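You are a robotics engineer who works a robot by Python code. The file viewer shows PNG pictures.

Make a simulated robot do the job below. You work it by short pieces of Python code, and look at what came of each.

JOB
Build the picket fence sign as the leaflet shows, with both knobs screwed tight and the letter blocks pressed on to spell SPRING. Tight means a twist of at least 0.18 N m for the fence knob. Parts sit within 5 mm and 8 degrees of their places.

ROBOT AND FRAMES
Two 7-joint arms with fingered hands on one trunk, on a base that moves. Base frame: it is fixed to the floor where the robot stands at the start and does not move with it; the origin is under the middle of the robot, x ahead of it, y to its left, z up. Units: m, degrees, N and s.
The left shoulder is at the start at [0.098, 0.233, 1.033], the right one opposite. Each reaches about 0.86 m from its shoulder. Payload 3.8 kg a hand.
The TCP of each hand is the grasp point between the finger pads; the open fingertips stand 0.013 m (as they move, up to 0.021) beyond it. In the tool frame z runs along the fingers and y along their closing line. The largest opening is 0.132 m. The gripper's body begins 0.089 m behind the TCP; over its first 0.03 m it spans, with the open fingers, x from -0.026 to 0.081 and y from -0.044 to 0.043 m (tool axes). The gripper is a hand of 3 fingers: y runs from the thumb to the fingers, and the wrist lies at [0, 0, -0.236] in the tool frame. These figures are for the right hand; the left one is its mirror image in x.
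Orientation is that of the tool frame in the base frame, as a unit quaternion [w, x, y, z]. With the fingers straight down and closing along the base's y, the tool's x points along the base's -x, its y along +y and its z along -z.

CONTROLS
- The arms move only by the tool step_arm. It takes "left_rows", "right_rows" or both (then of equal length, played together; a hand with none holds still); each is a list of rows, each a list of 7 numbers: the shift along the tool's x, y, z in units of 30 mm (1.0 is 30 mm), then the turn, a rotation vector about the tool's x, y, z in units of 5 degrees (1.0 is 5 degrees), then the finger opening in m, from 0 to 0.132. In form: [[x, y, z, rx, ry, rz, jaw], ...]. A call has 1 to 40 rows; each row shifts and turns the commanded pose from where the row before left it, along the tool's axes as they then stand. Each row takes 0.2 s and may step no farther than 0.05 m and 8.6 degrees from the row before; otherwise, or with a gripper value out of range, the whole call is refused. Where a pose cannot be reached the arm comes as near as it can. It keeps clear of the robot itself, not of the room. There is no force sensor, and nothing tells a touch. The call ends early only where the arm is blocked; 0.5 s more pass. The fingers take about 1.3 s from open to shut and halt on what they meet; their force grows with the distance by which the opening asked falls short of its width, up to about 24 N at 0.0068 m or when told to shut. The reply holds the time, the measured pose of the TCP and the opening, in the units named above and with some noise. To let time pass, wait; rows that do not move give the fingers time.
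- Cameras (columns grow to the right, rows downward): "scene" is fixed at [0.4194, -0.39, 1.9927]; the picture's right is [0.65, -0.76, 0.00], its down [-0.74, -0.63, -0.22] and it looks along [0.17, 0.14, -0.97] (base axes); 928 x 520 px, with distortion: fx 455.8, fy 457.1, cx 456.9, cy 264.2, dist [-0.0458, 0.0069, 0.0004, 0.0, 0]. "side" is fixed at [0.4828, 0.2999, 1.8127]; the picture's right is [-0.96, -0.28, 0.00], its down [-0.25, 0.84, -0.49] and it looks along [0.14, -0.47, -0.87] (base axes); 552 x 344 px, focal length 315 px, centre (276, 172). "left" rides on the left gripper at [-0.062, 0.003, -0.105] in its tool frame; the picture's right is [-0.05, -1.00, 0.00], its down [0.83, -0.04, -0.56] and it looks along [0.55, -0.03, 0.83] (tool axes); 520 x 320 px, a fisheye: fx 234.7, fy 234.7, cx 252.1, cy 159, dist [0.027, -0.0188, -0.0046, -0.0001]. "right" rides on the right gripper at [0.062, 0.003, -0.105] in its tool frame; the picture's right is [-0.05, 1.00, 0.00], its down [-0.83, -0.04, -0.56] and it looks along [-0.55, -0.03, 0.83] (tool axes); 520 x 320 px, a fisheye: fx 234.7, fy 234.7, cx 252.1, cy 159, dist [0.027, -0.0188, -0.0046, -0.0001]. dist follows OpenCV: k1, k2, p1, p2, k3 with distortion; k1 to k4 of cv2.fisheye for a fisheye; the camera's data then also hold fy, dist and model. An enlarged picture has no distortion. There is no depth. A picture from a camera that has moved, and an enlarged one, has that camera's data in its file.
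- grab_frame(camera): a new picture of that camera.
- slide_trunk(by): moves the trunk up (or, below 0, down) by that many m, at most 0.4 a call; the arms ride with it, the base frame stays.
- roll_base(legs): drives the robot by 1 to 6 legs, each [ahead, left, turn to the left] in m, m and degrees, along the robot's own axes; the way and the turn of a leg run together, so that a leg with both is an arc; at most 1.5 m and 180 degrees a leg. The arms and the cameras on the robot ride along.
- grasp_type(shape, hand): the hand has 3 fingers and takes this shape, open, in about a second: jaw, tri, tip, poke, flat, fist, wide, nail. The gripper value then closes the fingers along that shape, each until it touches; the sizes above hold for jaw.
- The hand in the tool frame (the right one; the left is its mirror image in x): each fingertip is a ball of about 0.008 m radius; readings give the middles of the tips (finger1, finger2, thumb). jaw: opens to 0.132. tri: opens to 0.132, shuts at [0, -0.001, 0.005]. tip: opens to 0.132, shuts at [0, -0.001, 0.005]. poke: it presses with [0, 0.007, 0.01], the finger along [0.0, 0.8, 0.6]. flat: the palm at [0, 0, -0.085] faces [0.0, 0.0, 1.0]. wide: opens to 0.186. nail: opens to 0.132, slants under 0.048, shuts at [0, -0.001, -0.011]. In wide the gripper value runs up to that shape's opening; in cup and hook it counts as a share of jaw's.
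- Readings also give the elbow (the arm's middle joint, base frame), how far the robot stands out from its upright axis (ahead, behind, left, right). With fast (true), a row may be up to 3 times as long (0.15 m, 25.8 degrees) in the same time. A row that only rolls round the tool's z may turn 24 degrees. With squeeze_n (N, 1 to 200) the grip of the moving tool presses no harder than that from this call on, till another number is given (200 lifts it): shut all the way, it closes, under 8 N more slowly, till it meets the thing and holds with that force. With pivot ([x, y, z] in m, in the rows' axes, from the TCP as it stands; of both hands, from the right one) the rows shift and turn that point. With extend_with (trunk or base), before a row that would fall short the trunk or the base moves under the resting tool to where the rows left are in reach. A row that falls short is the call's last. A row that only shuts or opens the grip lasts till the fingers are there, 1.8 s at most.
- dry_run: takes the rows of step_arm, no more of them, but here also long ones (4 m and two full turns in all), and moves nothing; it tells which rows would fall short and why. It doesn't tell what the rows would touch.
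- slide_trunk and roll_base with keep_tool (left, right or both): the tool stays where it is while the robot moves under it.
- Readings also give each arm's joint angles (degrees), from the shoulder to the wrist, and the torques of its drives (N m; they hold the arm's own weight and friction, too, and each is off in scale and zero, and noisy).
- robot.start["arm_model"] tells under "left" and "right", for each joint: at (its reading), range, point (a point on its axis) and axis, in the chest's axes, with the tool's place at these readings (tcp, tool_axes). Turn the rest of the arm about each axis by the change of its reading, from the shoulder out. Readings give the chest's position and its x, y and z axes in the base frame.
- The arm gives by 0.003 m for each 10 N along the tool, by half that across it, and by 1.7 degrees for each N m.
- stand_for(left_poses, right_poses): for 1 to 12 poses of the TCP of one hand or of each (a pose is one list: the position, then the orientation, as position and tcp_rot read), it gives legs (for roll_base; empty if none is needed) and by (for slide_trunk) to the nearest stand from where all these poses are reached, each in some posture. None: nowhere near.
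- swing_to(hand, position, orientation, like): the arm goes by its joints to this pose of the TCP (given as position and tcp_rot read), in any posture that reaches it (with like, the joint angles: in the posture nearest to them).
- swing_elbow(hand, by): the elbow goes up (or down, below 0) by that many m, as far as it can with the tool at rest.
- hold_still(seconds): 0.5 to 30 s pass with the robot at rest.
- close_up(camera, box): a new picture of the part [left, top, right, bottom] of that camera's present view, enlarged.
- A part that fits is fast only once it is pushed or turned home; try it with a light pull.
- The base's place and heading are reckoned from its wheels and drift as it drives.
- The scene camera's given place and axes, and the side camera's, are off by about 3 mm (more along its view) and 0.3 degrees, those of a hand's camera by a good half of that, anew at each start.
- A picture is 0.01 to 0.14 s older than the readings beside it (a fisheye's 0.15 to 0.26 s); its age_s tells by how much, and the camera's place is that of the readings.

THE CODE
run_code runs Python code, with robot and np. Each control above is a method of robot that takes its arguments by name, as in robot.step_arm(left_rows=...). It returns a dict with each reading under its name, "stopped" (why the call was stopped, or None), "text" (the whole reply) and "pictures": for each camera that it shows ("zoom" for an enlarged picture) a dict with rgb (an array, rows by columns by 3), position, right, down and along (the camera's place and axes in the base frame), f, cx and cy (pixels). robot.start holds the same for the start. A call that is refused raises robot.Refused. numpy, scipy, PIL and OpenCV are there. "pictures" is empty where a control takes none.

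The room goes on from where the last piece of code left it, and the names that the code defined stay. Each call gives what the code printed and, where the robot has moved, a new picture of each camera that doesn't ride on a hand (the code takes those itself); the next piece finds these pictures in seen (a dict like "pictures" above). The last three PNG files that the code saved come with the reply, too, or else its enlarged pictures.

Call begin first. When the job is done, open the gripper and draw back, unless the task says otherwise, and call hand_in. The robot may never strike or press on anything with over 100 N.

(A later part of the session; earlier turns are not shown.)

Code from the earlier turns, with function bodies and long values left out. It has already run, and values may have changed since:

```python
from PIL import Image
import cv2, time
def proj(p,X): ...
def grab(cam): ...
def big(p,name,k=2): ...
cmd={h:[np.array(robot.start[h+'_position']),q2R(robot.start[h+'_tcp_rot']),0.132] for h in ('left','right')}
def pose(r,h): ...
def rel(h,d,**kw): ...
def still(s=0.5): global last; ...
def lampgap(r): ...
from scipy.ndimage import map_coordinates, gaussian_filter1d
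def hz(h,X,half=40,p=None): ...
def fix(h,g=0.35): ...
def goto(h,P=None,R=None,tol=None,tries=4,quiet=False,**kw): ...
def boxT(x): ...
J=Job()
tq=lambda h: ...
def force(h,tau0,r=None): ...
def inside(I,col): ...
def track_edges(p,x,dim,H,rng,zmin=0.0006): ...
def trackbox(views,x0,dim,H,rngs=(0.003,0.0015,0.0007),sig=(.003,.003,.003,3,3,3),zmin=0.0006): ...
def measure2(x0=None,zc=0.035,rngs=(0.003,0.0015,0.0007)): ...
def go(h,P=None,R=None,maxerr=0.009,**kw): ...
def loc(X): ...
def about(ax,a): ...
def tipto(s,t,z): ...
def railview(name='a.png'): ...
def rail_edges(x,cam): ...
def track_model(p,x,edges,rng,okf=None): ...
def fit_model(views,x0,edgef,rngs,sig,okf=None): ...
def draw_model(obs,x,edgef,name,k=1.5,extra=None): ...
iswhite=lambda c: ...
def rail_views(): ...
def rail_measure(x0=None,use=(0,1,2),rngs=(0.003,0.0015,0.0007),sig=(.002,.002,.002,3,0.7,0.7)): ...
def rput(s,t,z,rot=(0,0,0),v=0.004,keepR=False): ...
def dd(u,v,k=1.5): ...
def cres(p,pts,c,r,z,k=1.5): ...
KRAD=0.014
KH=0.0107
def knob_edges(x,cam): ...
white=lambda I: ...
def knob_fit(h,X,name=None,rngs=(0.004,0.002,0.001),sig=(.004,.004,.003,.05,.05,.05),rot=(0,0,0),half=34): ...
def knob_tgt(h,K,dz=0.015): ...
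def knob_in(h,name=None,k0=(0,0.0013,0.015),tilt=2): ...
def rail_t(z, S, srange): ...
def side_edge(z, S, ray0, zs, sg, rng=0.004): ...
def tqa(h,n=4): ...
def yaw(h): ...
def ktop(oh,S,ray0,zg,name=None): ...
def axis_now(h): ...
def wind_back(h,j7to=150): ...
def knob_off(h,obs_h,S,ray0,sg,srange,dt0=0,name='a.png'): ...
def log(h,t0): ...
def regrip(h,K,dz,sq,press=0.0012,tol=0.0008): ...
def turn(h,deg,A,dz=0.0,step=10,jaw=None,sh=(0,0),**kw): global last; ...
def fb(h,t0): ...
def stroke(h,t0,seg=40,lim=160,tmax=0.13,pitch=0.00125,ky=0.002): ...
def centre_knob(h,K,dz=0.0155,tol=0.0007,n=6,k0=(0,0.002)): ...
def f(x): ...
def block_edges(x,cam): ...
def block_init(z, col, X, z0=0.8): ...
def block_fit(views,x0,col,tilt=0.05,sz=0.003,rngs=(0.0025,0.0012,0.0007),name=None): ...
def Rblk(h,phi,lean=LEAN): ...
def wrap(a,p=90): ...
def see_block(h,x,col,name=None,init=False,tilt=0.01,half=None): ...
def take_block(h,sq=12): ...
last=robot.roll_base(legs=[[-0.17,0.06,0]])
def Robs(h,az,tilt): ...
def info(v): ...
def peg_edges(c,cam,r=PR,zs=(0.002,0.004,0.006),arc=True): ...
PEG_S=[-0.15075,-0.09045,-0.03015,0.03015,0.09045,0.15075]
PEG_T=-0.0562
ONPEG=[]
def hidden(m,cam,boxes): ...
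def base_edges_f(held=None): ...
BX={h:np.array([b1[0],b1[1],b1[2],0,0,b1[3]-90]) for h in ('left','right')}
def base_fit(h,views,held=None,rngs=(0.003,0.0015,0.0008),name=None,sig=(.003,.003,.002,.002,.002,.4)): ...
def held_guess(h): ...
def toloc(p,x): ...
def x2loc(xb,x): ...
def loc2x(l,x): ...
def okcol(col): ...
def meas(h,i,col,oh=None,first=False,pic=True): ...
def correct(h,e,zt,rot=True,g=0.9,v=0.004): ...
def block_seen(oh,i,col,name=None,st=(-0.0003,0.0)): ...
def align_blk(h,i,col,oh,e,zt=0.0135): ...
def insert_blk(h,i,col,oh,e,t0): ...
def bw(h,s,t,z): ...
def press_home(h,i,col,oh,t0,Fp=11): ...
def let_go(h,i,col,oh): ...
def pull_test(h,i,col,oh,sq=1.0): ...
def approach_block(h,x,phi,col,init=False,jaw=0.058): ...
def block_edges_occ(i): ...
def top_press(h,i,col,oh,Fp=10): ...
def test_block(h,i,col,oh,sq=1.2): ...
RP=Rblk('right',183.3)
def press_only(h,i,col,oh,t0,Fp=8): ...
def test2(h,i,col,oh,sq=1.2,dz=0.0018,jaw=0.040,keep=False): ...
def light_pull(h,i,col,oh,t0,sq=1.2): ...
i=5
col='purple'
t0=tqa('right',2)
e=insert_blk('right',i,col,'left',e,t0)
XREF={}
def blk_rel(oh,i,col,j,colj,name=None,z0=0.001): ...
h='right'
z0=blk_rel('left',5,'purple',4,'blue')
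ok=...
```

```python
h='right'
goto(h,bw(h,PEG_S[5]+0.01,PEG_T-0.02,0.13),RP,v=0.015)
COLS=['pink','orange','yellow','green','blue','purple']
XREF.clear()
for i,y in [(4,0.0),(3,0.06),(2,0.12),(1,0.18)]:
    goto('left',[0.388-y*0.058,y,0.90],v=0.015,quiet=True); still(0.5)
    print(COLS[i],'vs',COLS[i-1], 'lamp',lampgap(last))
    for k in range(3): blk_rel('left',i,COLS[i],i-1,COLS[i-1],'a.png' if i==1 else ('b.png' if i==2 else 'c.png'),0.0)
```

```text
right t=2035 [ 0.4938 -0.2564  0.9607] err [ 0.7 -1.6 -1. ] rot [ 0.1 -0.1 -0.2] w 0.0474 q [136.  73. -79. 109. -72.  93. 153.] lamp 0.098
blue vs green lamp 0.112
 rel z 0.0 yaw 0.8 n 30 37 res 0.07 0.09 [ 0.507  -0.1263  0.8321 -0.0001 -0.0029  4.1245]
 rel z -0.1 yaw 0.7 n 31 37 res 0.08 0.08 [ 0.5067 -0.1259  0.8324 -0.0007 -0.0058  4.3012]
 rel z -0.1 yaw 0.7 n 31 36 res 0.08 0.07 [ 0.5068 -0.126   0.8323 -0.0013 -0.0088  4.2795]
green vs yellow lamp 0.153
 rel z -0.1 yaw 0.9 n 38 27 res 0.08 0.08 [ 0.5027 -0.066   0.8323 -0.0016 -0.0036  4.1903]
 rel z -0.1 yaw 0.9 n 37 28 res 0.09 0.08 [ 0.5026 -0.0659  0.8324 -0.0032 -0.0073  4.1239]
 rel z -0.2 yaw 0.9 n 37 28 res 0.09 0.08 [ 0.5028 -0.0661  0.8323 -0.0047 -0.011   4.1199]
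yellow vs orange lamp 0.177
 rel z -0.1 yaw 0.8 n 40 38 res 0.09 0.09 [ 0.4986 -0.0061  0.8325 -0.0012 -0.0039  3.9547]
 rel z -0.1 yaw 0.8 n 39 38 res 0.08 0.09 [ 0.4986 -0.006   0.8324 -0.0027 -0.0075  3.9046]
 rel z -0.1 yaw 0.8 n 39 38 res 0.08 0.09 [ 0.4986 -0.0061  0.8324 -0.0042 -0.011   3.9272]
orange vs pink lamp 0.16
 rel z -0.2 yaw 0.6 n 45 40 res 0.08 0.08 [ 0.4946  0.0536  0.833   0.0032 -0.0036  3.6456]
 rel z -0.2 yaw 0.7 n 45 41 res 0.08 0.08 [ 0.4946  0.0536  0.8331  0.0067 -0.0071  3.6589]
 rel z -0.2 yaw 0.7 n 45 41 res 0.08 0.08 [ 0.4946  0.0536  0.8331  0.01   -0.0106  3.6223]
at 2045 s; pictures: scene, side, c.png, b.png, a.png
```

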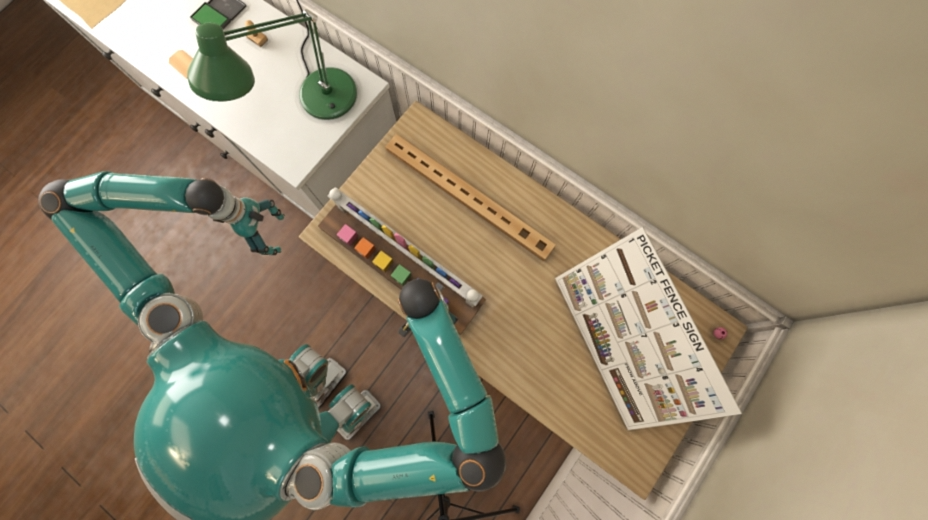

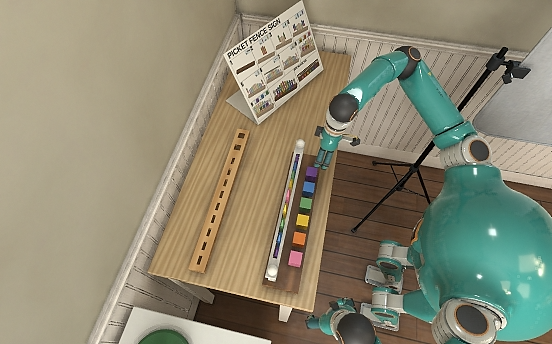

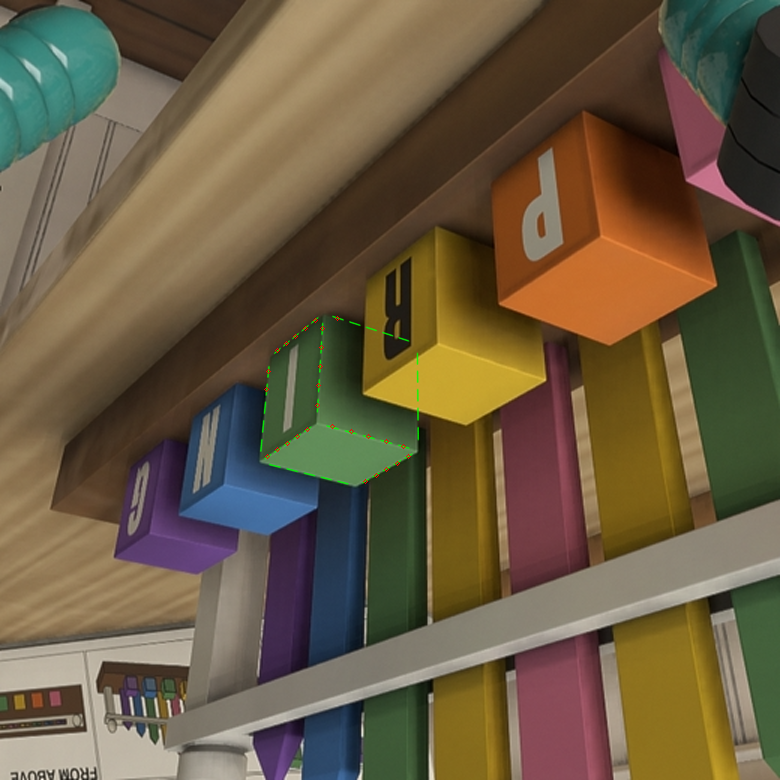

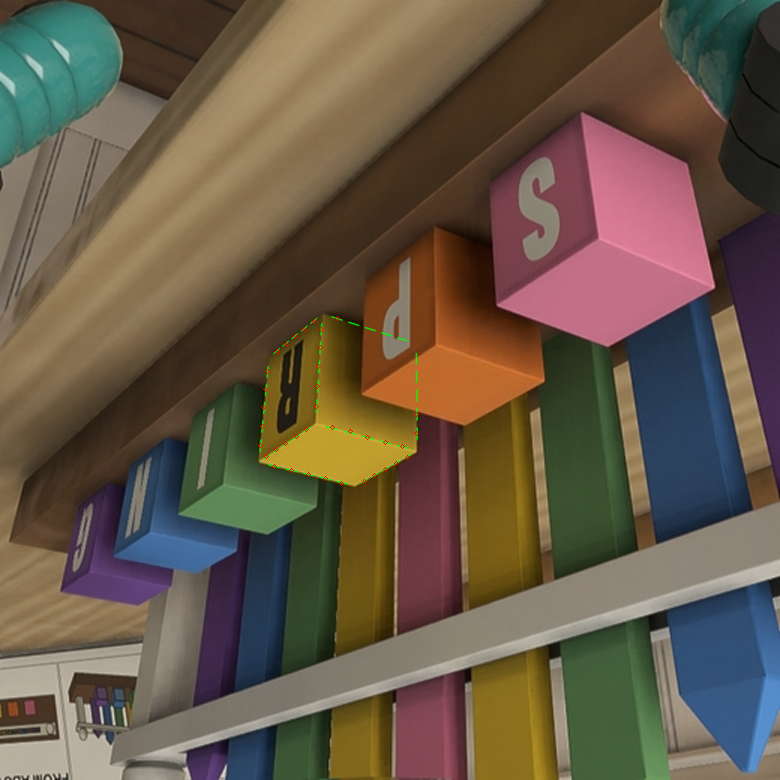

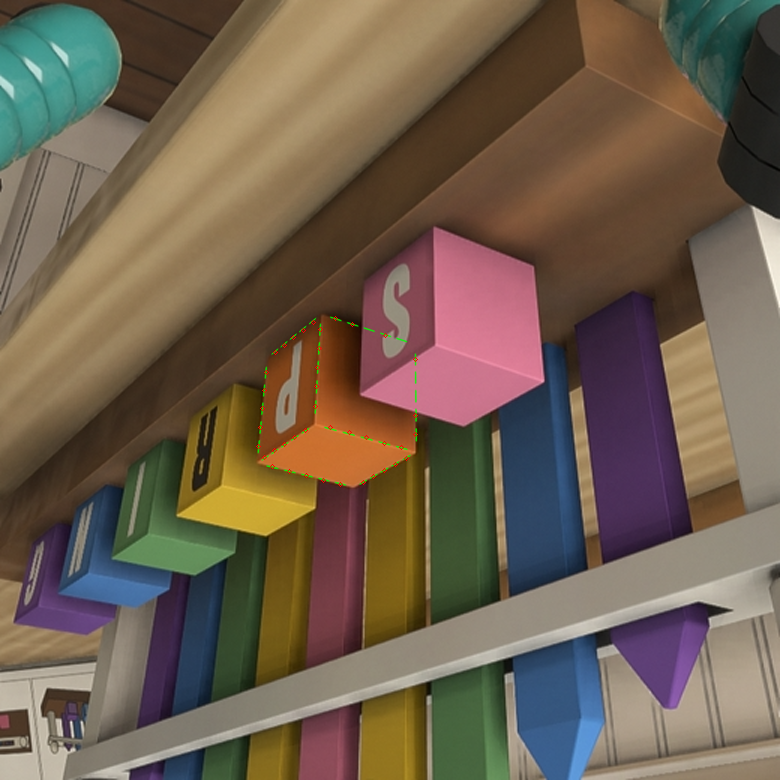

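```python
r=robot.close_up(camera='side',box=[222,0,330,125]); Image.fromarray(cv2.resize(r['pictures']['zoom']['rgb'],None,fx=2.5,fy=2.5,interpolation=cv2.INTER_CUBIC)).save('a.png')
r=robot.close_up(camera='scene',box=[550,225,745,435]); Image.fromarray(cv2.resize(np.ascontiguousarray(np.rot90(r['pictures']['zoom']['rgb'])),None,fx=1.6,fy=1.6,interpolation=cv2.INTER_CUBIC)).save('b.png')
print(r['pictures']['zoom']['rgb'].shape)
import os; print(sorted([f for f in os.listdir('.') if not f.endswith('zoom.png') and not f[0].isdigit()])[:80])
```

```text
(518, 928, 3)
['.link', '.mark', '.new', '.shown', 'a.png', 'b.png', 'c.png', 'now.json', 'pics', 'printed.txt', 'scene.png', 'side.png']
at 2045 s; pictures: a.png, b.png
```

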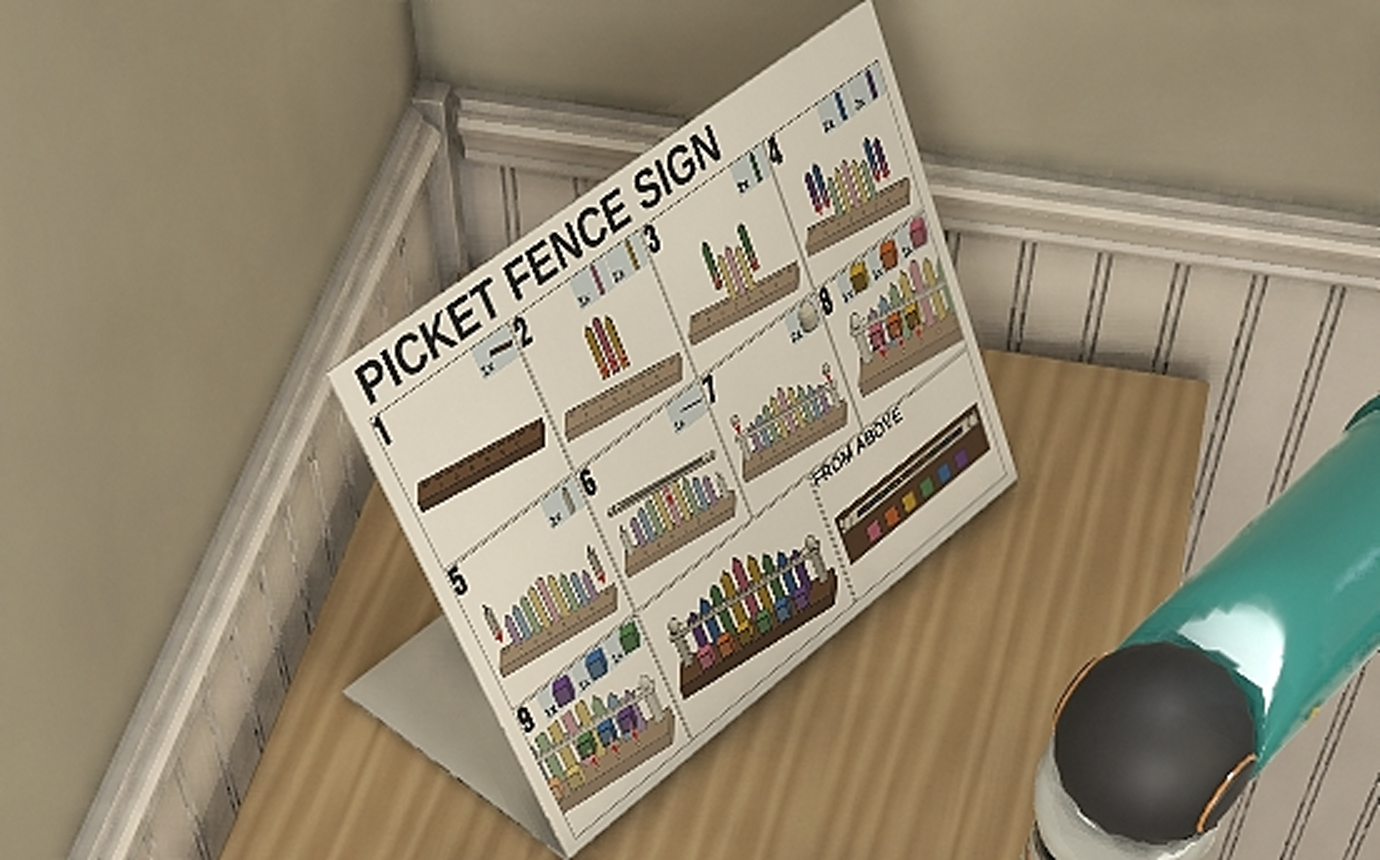

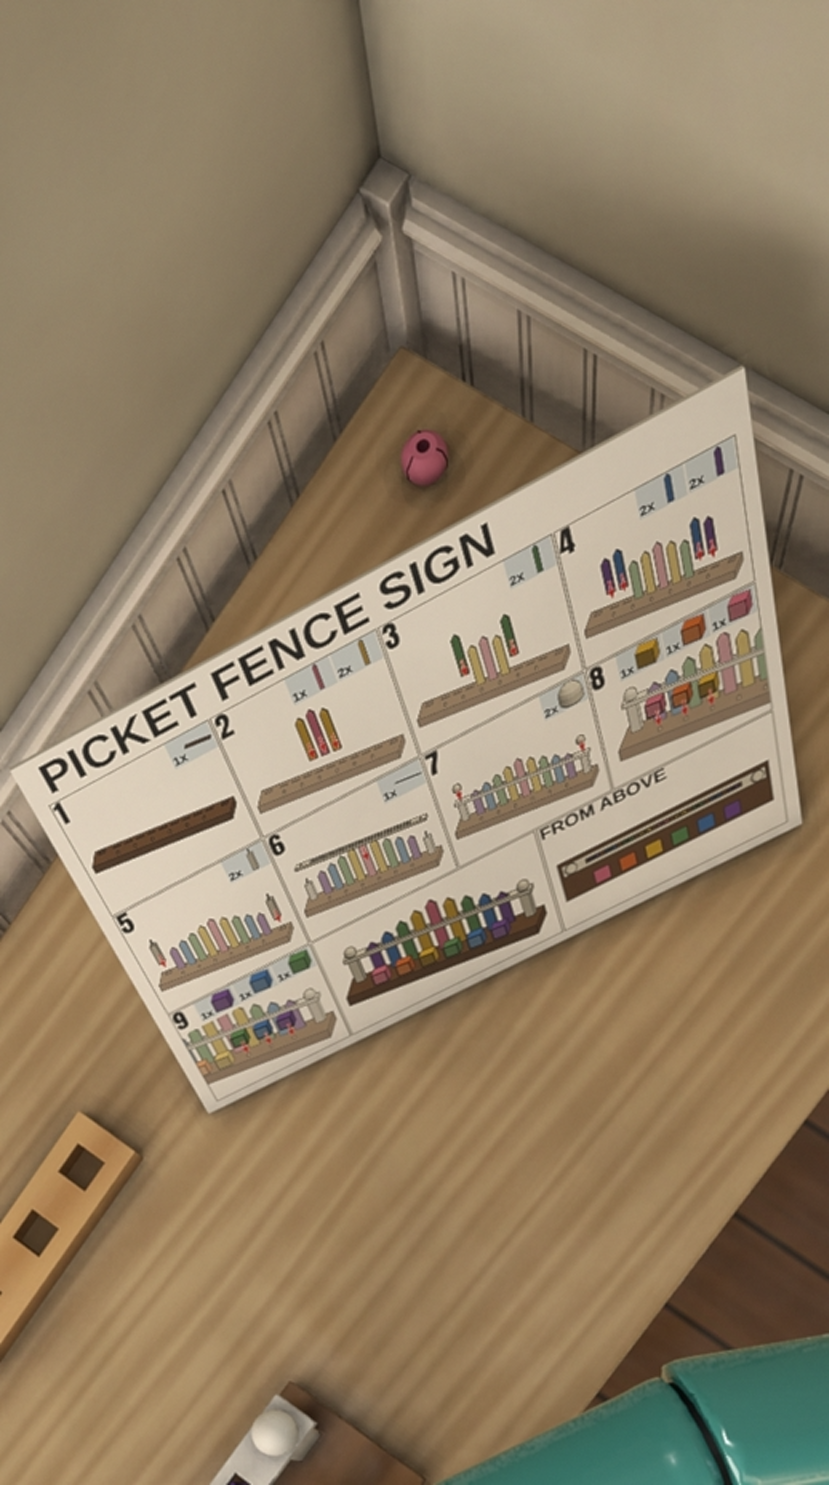

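```python
import types
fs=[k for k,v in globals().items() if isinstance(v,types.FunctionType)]
print(fs)
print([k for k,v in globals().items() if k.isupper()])
```

```text
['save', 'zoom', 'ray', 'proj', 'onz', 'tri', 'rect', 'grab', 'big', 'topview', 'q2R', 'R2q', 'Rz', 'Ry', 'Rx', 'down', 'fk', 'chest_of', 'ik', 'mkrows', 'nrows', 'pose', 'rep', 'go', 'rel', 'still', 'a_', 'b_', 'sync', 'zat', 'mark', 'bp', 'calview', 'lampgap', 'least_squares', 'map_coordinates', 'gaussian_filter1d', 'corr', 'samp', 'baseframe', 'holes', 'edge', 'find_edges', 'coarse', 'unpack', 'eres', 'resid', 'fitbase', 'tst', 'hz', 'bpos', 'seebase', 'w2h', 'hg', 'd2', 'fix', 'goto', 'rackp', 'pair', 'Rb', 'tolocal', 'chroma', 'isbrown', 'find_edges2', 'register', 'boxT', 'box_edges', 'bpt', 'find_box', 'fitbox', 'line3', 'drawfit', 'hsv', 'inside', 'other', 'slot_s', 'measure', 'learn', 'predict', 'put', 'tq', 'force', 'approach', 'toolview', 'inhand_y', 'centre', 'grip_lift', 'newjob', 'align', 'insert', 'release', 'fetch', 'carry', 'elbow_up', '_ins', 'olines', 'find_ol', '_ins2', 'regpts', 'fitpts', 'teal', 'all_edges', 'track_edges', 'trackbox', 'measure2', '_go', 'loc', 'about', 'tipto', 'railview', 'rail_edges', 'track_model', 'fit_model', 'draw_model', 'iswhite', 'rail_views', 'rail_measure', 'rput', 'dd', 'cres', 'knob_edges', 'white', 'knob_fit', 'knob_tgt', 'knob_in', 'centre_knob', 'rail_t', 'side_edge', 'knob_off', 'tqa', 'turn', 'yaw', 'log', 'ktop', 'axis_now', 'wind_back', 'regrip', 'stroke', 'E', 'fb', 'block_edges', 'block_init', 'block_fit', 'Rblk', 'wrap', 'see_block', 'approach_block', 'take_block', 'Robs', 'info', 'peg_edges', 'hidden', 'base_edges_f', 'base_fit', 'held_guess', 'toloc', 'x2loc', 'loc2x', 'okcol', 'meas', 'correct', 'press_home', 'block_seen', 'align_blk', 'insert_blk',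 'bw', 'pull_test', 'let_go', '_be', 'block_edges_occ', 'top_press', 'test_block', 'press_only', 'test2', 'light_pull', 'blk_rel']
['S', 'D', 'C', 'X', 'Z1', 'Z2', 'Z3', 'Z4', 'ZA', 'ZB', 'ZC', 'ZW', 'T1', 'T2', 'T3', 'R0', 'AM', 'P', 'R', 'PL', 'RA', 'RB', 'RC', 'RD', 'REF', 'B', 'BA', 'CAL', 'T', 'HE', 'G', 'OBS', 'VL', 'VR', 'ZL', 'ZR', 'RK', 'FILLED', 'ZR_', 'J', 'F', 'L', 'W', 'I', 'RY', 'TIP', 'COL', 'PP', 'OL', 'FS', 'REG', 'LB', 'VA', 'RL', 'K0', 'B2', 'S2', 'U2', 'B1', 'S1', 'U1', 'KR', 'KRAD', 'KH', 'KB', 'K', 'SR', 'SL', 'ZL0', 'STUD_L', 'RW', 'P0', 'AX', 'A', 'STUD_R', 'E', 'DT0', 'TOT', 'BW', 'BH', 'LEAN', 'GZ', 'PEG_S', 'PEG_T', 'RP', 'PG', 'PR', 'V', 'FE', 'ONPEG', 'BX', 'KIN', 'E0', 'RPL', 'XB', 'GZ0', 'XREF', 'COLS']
at 2045 s; pictures: none, as the robot has not moved
```

```python
for k in ['L','W','TIP','FILLED','KRAD','KH','KB','PP','FS','RK']:
    print(k,str(globals()[k])[:500])
print(str({k:(v if np.size(v)<8 else '...') for k,v in J.items()})[:800] if isinstance(J,dict) else J)
```

```text
L 0.023073019394589625
W 0.023073019394589625
TIP {'y': 0.98, 'g': 0.965, 'b': 0.95, 'p': 0.935, 'k': 0.995}
FILLED {5: 1, 6: 1, 4: 1, 3: 1, 7: 1, 8: 1, 2: 1, 1: 1, 9: 1, 10: 1, 0: 1}
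KRAD 0.014
KH 0.0107
KB 0.015
PP {'P1': array([ 0.8054, -0.2919]), 'P2': array([ 0.8099, -0.3487])}
FS {5: 1, 6: 1, 4: 1, 3: 1, 7: 1, 8: 1, 2: 1, 1: 1, 9: 1}
RK 3.2
<Job object at 0x7f62773bcc20>
at 2045 s; pictures: none, as the robot has not moved
```

```python
goto('left',[0.395,-0.09,0.91],v=0.025)
h='right'
BX['right']=np.array([0.5605,-0.0918,0.8314,0,0,-86.65])
KRw=bw(h,0.2141,0,0.0); print(KRw)
Rk=Rblk(h,183.3,0)
goto(h,[cmd[h][0][0],KRw[1],1.01],Rk,v=0.015,jaw=0.06)
goto(h,[KRw[0],KRw[1],0.995],Rk,v=0.012)
p=grab('right'); Image.fromarray(cv2.resize(p['rgb'],None,fx=2,fy=2,interpolation=cv2.INTER_CUBIC)).save('b.png')
xk,n=knob_fit(h,[KRw[0],KRw[1],0.948-KH-KRAD],'a.png')
z=hz('left',[KRw[0],KRw[1],0.885],60); big(z,'c.png',1.5)
```

```text
left t=2048 [ 0.3971 -0.0905  0.9116] err [ 2.1 -0.5  1.6] rot [-0.1 -0.1  0.2] w 0.0698 q [130.  55. -72. 125. -81.  79. 136.] lamp 0.109
[ 0.573  -0.3055  0.8314]
right t=2050 [ 0.4931 -0.3034  1.0087] err [-0.3  2.1 -1.3] rot [-0.1 -0.3 -0.1] w 0.0586 q [139.  76. -79.  99. -66. 103. 143.] lamp 0.109
right t=2052 [ 0.5714 -0.3054  0.9955] err [-1.6  0.1  0.5] rot [ 0.  -0.1  0. ] w 0.0586 q [136.  67. -80.  80. -72. 103. 132.] lamp 0.109
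knob [ 0.5736 -0.3032  0.9192 -0.0013 -0.0048 -0.    ] res 0.050 n 32
at 2052 s; pictures: scene, side, b.png, a.png, c.png
```

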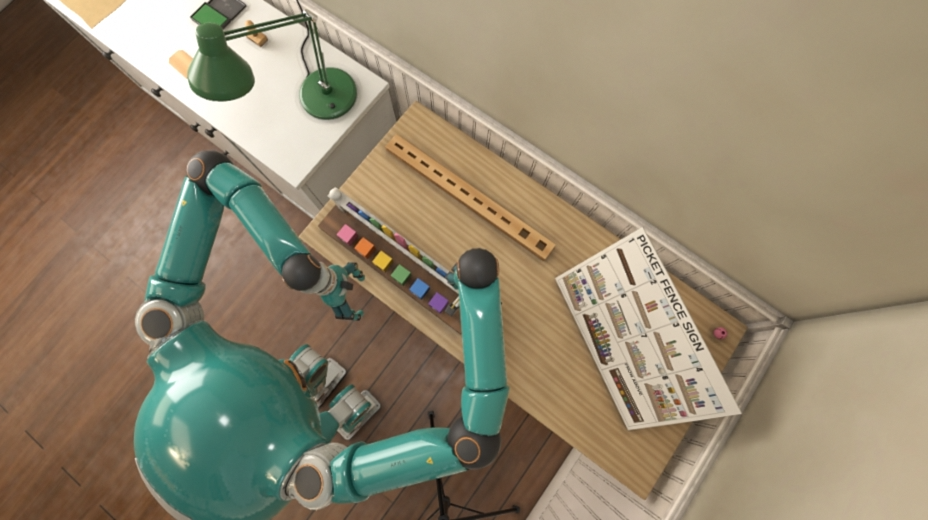

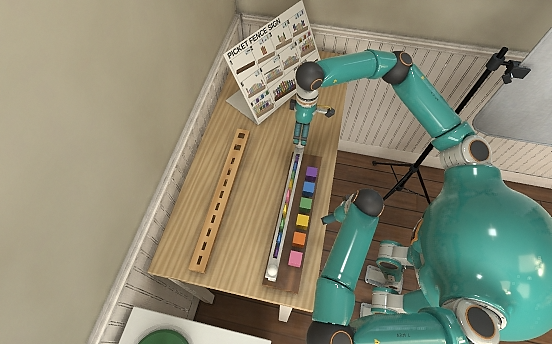

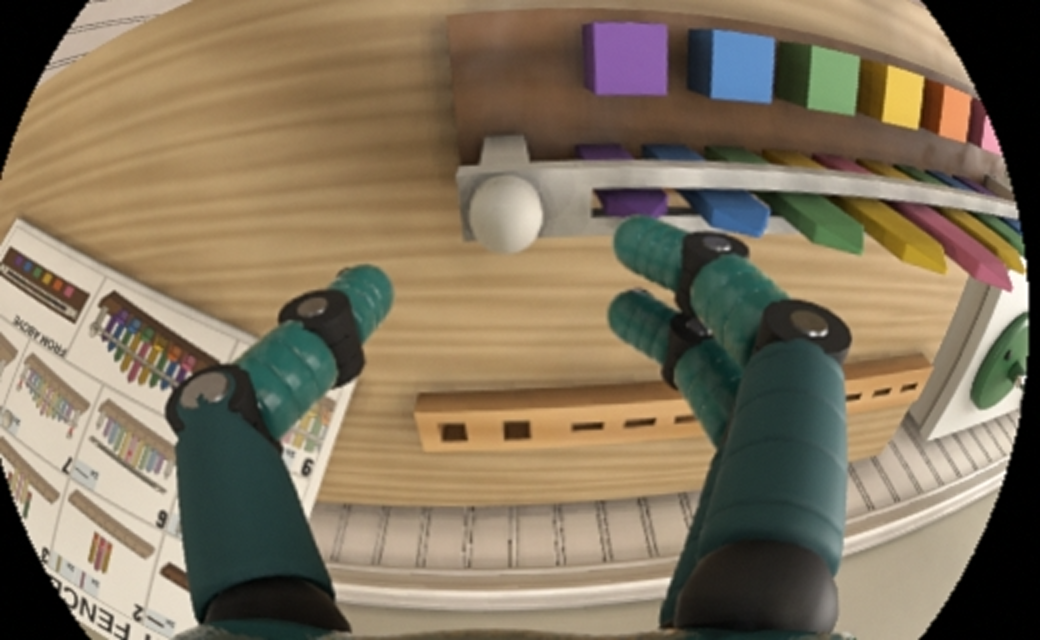

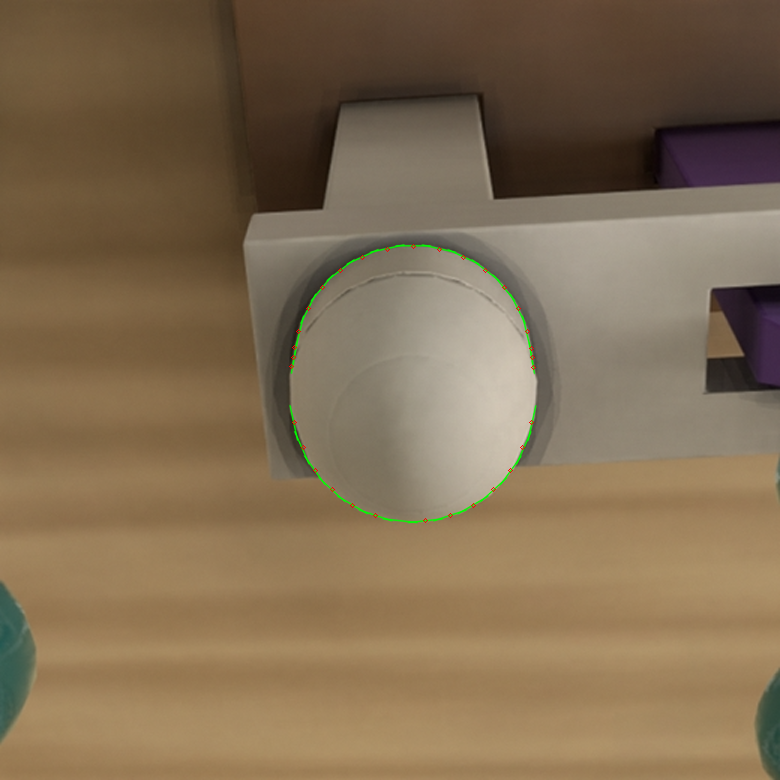

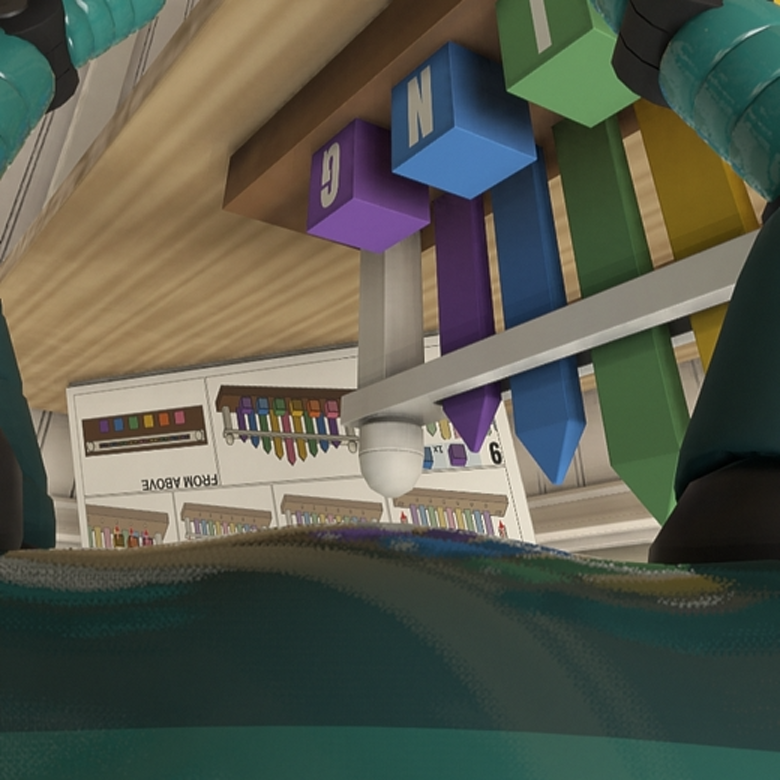

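```python
def vedge(z,h,ss,t,z0,z1):
    zs=np.arange(z0,z1,0.00004); G=0
    for s in ss:
        X=np.array([bw(h,s,t,0)]*len(zs)); X[:,2]+=zs; uv=proj(z,X)
        I=np.stack([map_coordinates(z['rgb'][...,c].astype(float),[uv[:,1],uv[:,0]],order=1) for c in range(3)],-1)
        G=G+np.linalg.norm(gaussian_filter1d(I,6,axis=0,order=1),axis=1)
    return zs[np.argmax(G)]
def railz(oh,sg,name=None):
    z=hz(oh,bw(oh,sg*0.19,-0.04,0.045),50)
    a=vedge(z,oh,sg*np.linspace(0.150,0.160,6),-0.015,0.070,0.083); b=vedge(z,oh,sg*np.linspace(0.19,0.23,9),-0.0832,-0.006,0.006)
    if name:
        im=cv2.resize(z['rgb'],None,fx=1.5,fy=1.5,interpolation=cv2.INTER_CUBIC)
        for X in [bw(oh,sg*0.15,-0.015,a),bw(oh,sg*0.16,-0.015,a),bw(oh,sg*0.19,-0.0832,b),bw(oh,sg*0.23,-0.0832,b)]:
            u=proj(z,X[None])[0]*1.5; cv2.circle(im,(int(u[0]),int(u[1])),3,(255,0,0),1)
        Image.fromarray(im).save(name)
    print(' rail %.2f base %.2f diff %.2f'%(a*1e3,b*1e3,(a-b)*1e3)); return a-b
BX['left']=np.array([0.5605,-0.0925,0.8314,0,0,-86.65])
for k in range(3): railz('left',1,'c.png')
```

```text
rail 78.20 base 4.36 diff 73.84
 rail 78.20 base 4.36 diff 73.84
 rail 78.20 base 4.36 diff 73.84
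at 2052 s; pictures: c.png
```

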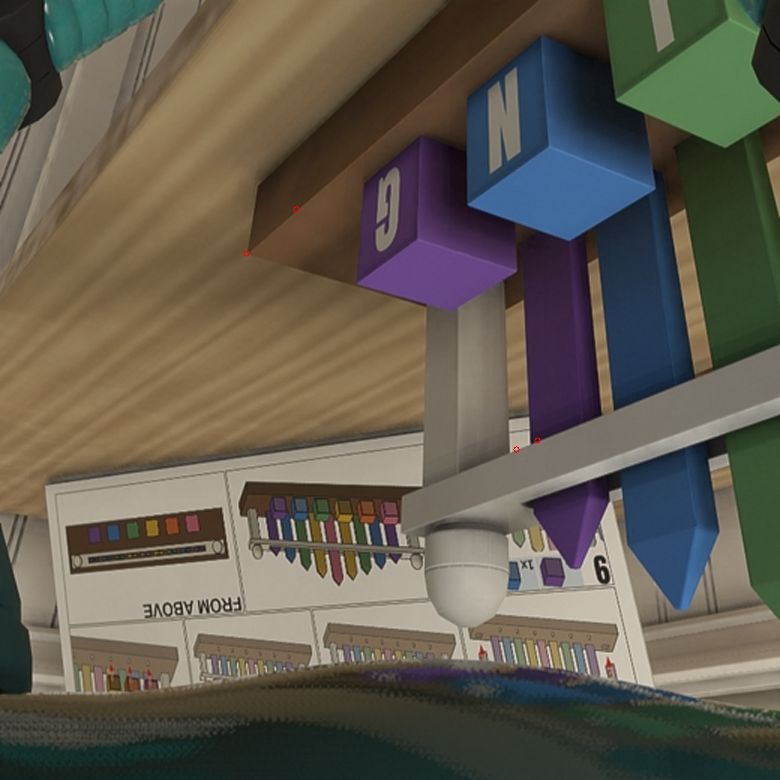

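```python
def railz(oh,sg,name=None):
    z=hz(oh,bw(oh,sg*0.19,-0.04,0.045),50)
    a=vedge(z,oh,sg*np.linspace(0.132,0.146,8),-0.015,0.072,0.082); b=vedge(z,oh,sg*np.linspace(0.16,0.21,16),-0.0832,-0.004,0.008)
    if name:
        im=cv2.resize(z['rgb'],None,fx=1.5,fy=1.5,interpolation=cv2.INTER_CUBIC)
        for X in [bw(oh,sg*0.132,-0.015,a),bw(oh,sg*0.146,-0.015,a),bw(oh,sg*0.16,-0.0832,b),bw(oh,sg*0.21,-0.0832,b)]:
            u=proj(z,X[None])[0]*1.5; cv2.circle(im,(int(u[0]),int(u[1])),3,(255,0,0),1)
        Image.fromarray(im).save(name)
    print(' rail %.2f base %.2f diff %.2f'%(a*1e3,b*1e3,(a-b)*1e3)); return a-b
def knob_press(h,oh,sg,xk,Rk,Fp=22):
    go(h,jaw=0.0,squeeze_n=16,quiet=True); still(0.5)
    c=np.r_[xk[:2],0]-Rk@[0,0.0037,0]
    goto(h,[c[0],c[1],0.972],Rk,v=0.008,tol=0.0013)
    xk2,n=knob_fit(h,xk[:3],'a.png'); 
    t0=tqa(h,2); railz(oh,sg)
    for it in range(26):
        F=force(h,t0); rel(h,np.r_[-F[:2]*0.0001,-0.0018],quiet=True,maxerr=0.016); still(0.5); F=force(h,t0)
        if F[2]<-1.5: print('F',F.round(1),pose(last,h)[0],last[h+'_gripper_width'],end=''); railz(oh,sg)
        if F[2]<-Fp or np.hypot(*F[:2])>8 or last[h+'_gripper_width']>0.012: break
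    railz(oh,sg,'c.png'); z=hz(h,np.r_[xk[:2],0.94],60); big(z,'b.png',1.5)
    rel(h,[0,0,0.012],v=0.003,quiet=True,maxerr=0.016); rel(h,[0,0,0.018],v=0.008,quiet=True); still(0.5); fix(h); print(force(h,t0).round(1),end=''); railz(oh,sg)
knob_press('right','left',1,xk,Rk)
```

```text
right t=2058 [ 0.5733 -0.3068  0.9711] err [-0.5  0.1 -0.9] rot [ 0.  -0.1  0. ] w 0.0 q [133.  67. -81.  82. -73. 100. 132.] lamp 0.109
knob [ 0.573  -0.3044  0.9209  0.0004  0.0002 -0.    ] res 0.019 n 22
 rail 78.24 base 4.32 diff 73.92
F [ 0.4  0.7 -2.9] [ 0.5738 -0.3075  0.9577] 0.0 rail 78.32 base 4.48 diff 73.84
F [ 0.1  0.8 -6.6] [ 0.5737 -0.3074  0.9576] 0.0 rail 78.32 base 4.52 diff 73.80
F [ -0.6   2.7 -11. ] [ 0.5739 -0.3076  0.9567] 0.0 rail 78.16 base 4.52 diff 73.64
F [ -0.5   2.1 -14.7] [ 0.5743 -0.3077  0.9566] 0.0 rail 75.80 base 0.04 diff 75.76
F [  0.6   0.9 -18.4] [ 0.5743 -0.3061  0.9574] 0.0 rail 75.92 base 0.04 diff 75.88
F [ -1.2   1.7 -20.9] [ 0.5743 -0.3061  0.9562] 0.0 rail 75.68 base 0.12 diff 75.56
F [ -0.    1.6 -25.2] [ 0.5747 -0.3061  0.9561] 0.0 rail 78.36 base 3.20 diff 75.16
 rail 78.36 base 3.20 diff 75.16
[-0.  0.  0.] rail 76.80 base 1.36 diff 75.44
at 2077 s; pictures: scene, side, a.png, c.png, b.png
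```

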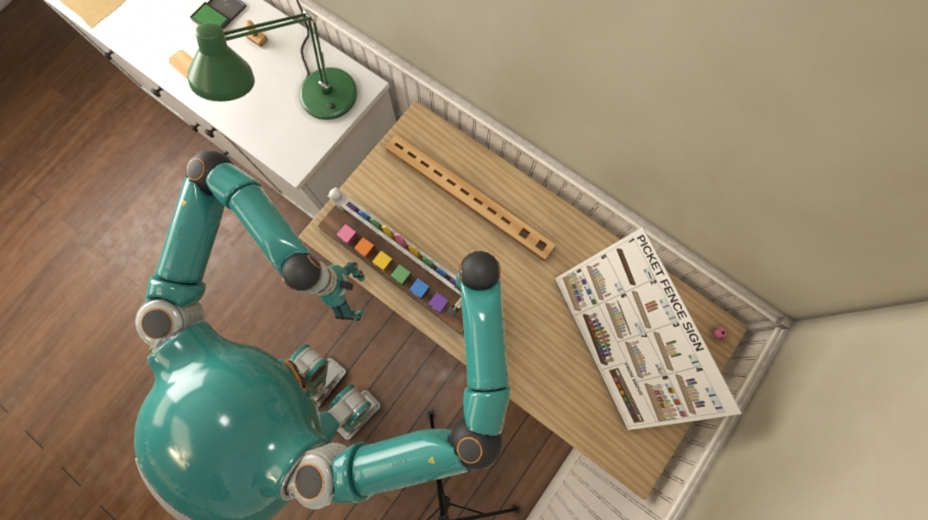

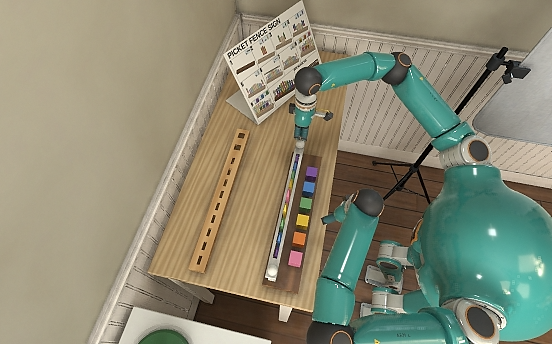

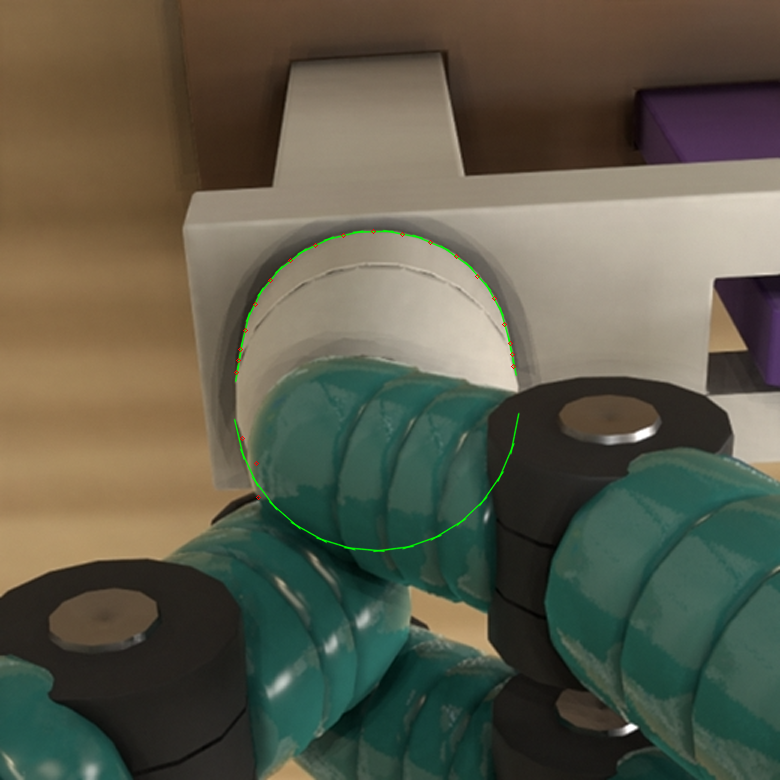

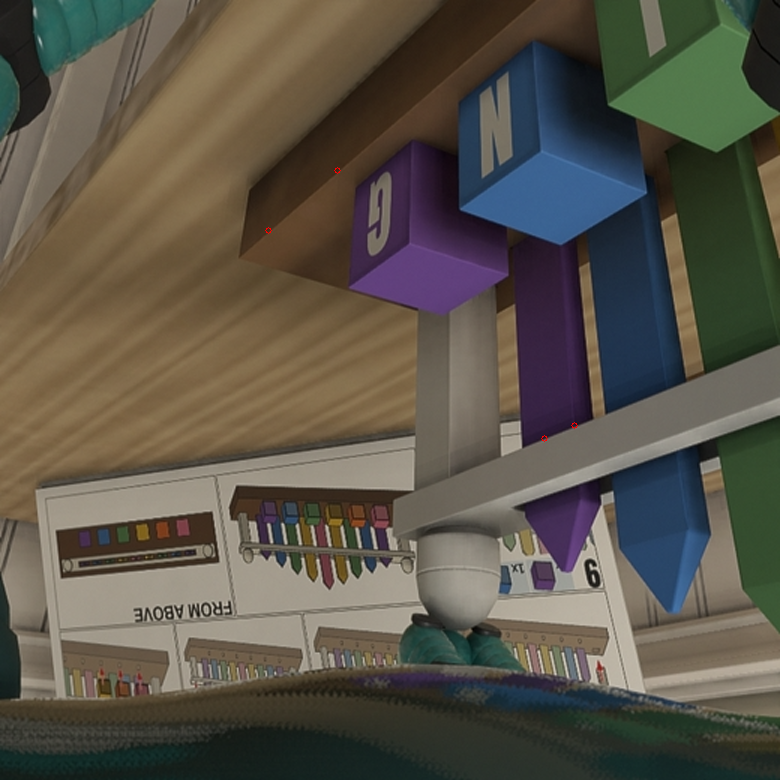

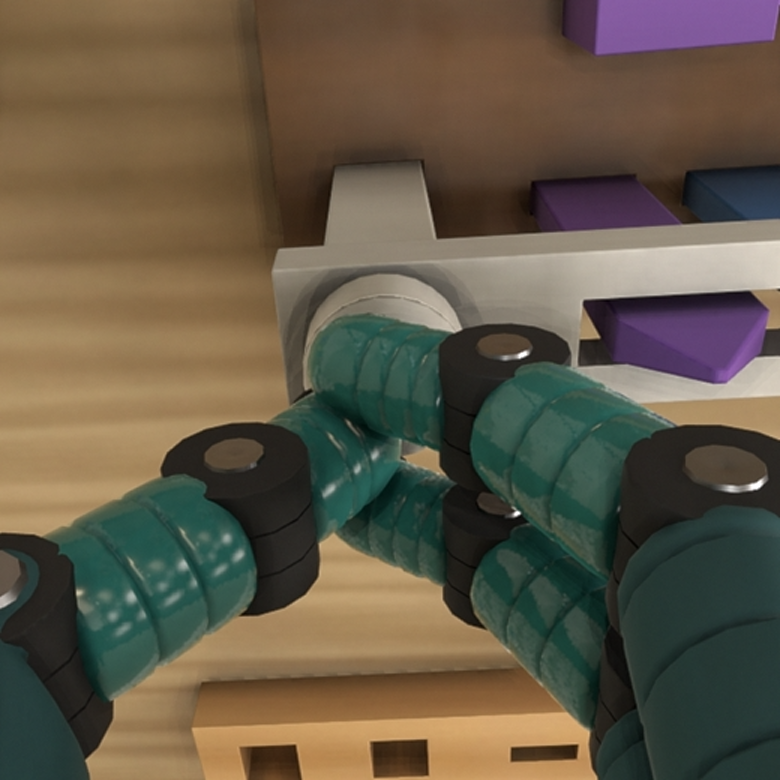

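```python
h='right'
go(h,jaw=0.042,quiet=True); still(0.5)
xk,n=knob_fit(h,xk[:3])
goto(h,[xk[0],xk[1]+0.002,0.962],Rk,v=0.008,tol=0.0013)
xk,n=knob_fit(h,xk[:3]); print(pose(last,h)[0])
t0=tqa(h,2)
goto(h,[xk[0],xk[1]+0.0015,0.9385],Rk,v=0.005); print(force(h,t0).round(1))
xk,n=knob_fit(h,xk[:3],'a.png'); print(pose(last,h)[0]-xk[:3])
railz('left',1,'c.png')
p=grab('right'); Image.fromarray(cv2.resize(p['rgb'],None,fx=2,fy=2,interpolation=cv2.INTER_CUBIC)).save('b.png')
```

```text
knob [ 0.5738 -0.3039  0.9188 -0.0048 -0.0064 -0.    ] res 0.069 n 30
right t=2080 [ 0.5745 -0.3024  0.9612] err [ 0.7 -0.5 -0.8] rot [-0.   0.2  0. ] w 0.0414 q [133.  67. -82.  82. -72.  99. 132.] lamp 0.108
knob [ 0.5739 -0.3032  0.9196 -0.0047 -0.0031 -0.    ] res 0.049 n 32
[ 0.5745 -0.3024  0.9612]
right t=2082 [ 0.5748 -0.3022  0.9388] err [ 0.9 -0.5  0.3] rot [-0.   0.2 -0.1] w 0.0414 q [131.  67. -82.  84. -73.  97. 133.] lamp 0.108
[ 0.1 -0.1  0.4]
knob [ 0.5728 -0.3041  0.9204 -0.0031 -0.0059 -0.    ] res 0.087 n 33
[0.002  0.0019 0.0184]
 rail 76.80 base 1.32 diff 75.48
at 2083 s; pictures: scene, side, a.png, c.png, b.png
```

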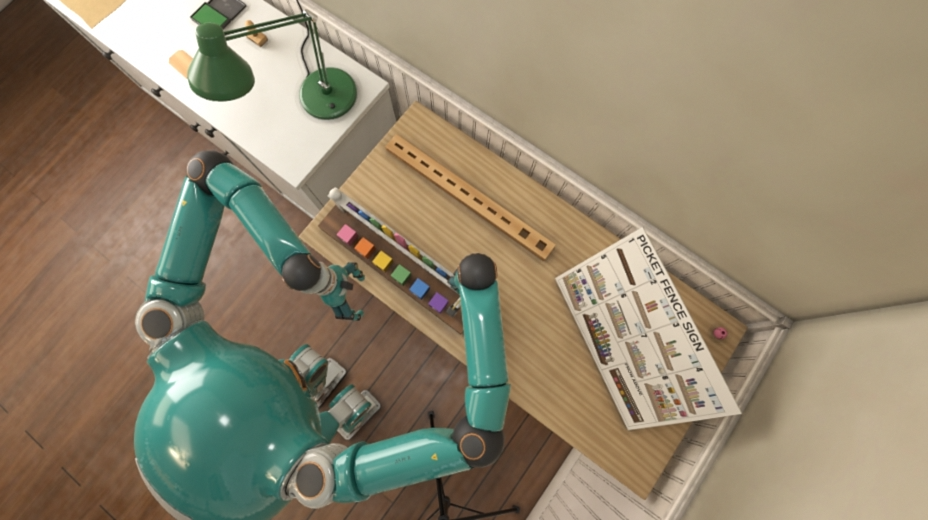

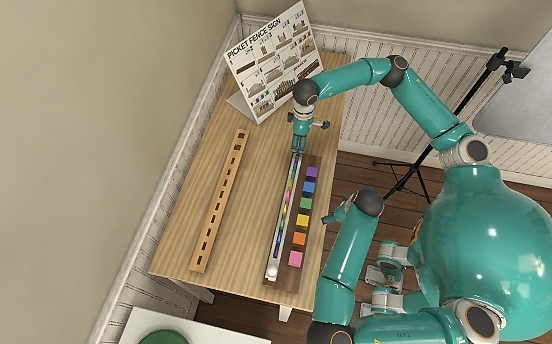

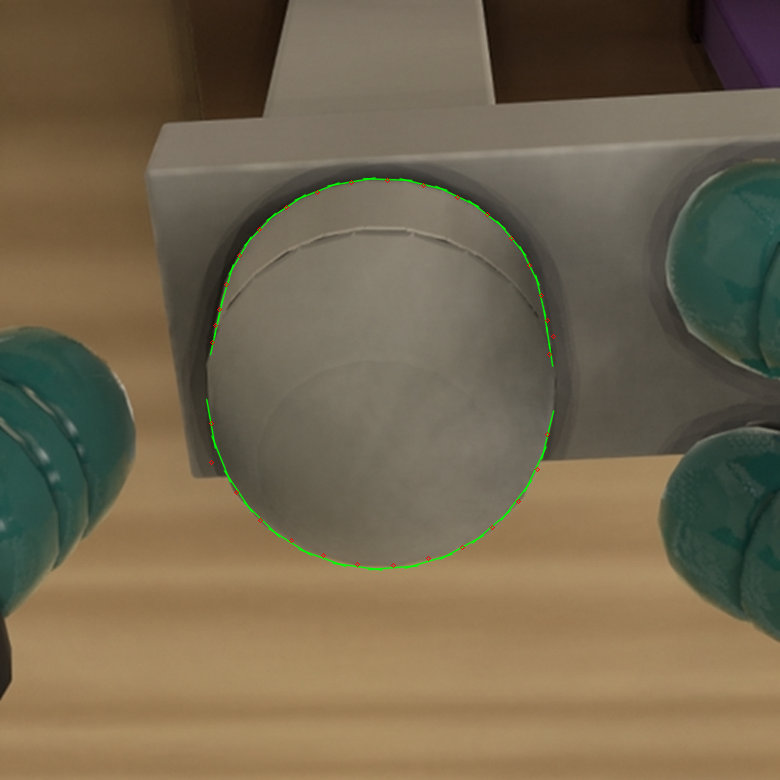

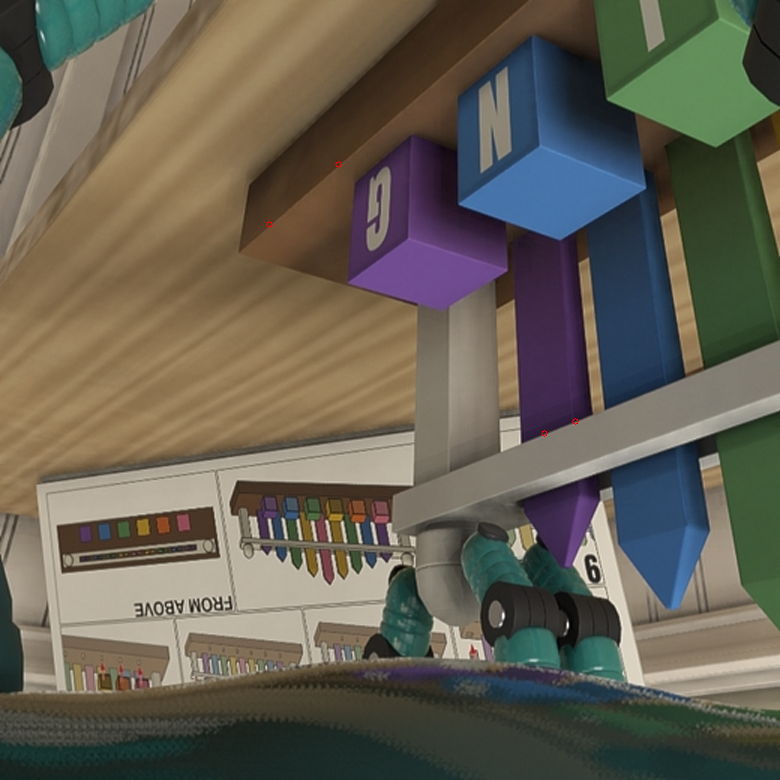

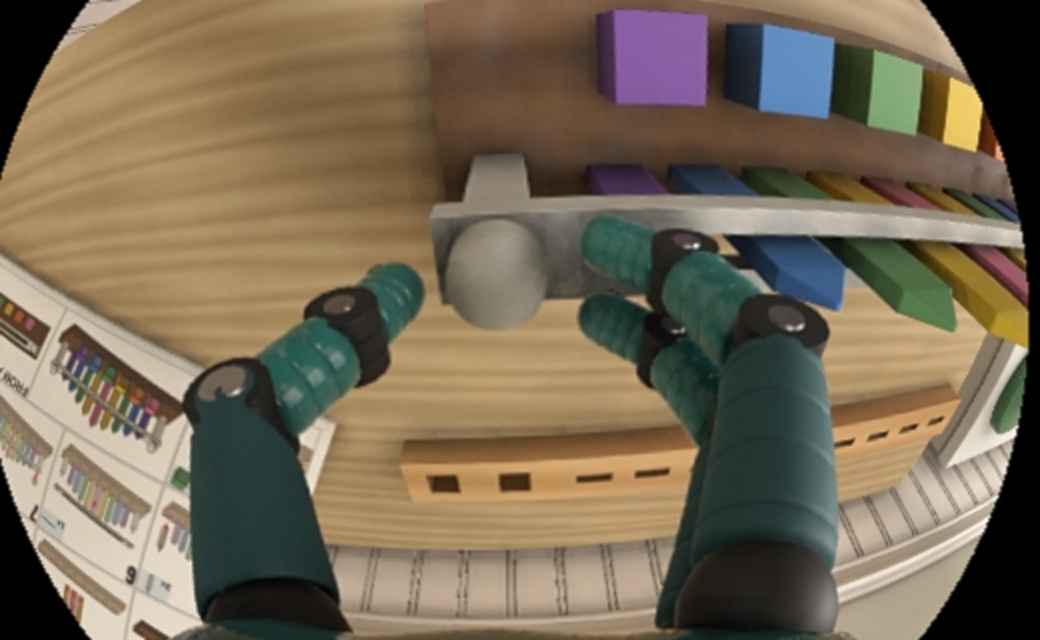

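```python
rel(h,[-0.0012,0,-0.0018],quiet=True); t1=tqa(h,3); print(pose(last,h)[0],force(h,t0).round(1))
d0=railz('left',1)
go(h,jaw=0.0,squeeze_n=2.0,quiet=True); still(1.0); print('shut',last['right_gripper_width'],force(h,t1).round(1),end=''); railz('left',1)
for it in range(3):
    rel(h,[0,0,0.0013],quiet=True); ta=tqa(h,3); F=force(h,t1+tq(h)-ta); print(F.round(1),pose(last,h)[0],last[h+'_gripper_width'],end=''); d=railz('left',1,'c.png')
    if d-d0>0.0009: break
go(h,jaw=0.036,quiet=True); still(0.7); print('open',force(h,t1).round(1),end=''); railz('left',1,'b.png')
```

```text
[ 0.5733 -0.3013  0.9376] [ 0.2 -0.   0.4]
 rail 76.80 base 1.28 diff 75.52
shut 0.0201 [-0.1 -1.2 -0.6] rail 76.88 base 1.36 diff 75.52
[-0.2 -0.5  1. ] [ 0.5732 -0.3012  0.9375] 0.0201 rail 77.12 base 1.44 diff 75.68
[ 0.1 -1.3 -0.6] [ 0.5737 -0.3018  0.9407] 0.0197 rail 77.36 base 1.40 diff 75.96
[ 0.1 -0.7  0.1] [ 0.5734 -0.3015  0.9398] 0.0195 rail 77.44 base 1.36 diff 76.08
open [-0.   0.   0.2] rail 77.08 base 1.36 diff 75.72
at 2095 s; pictures: scene, side, c.png, b.png
```

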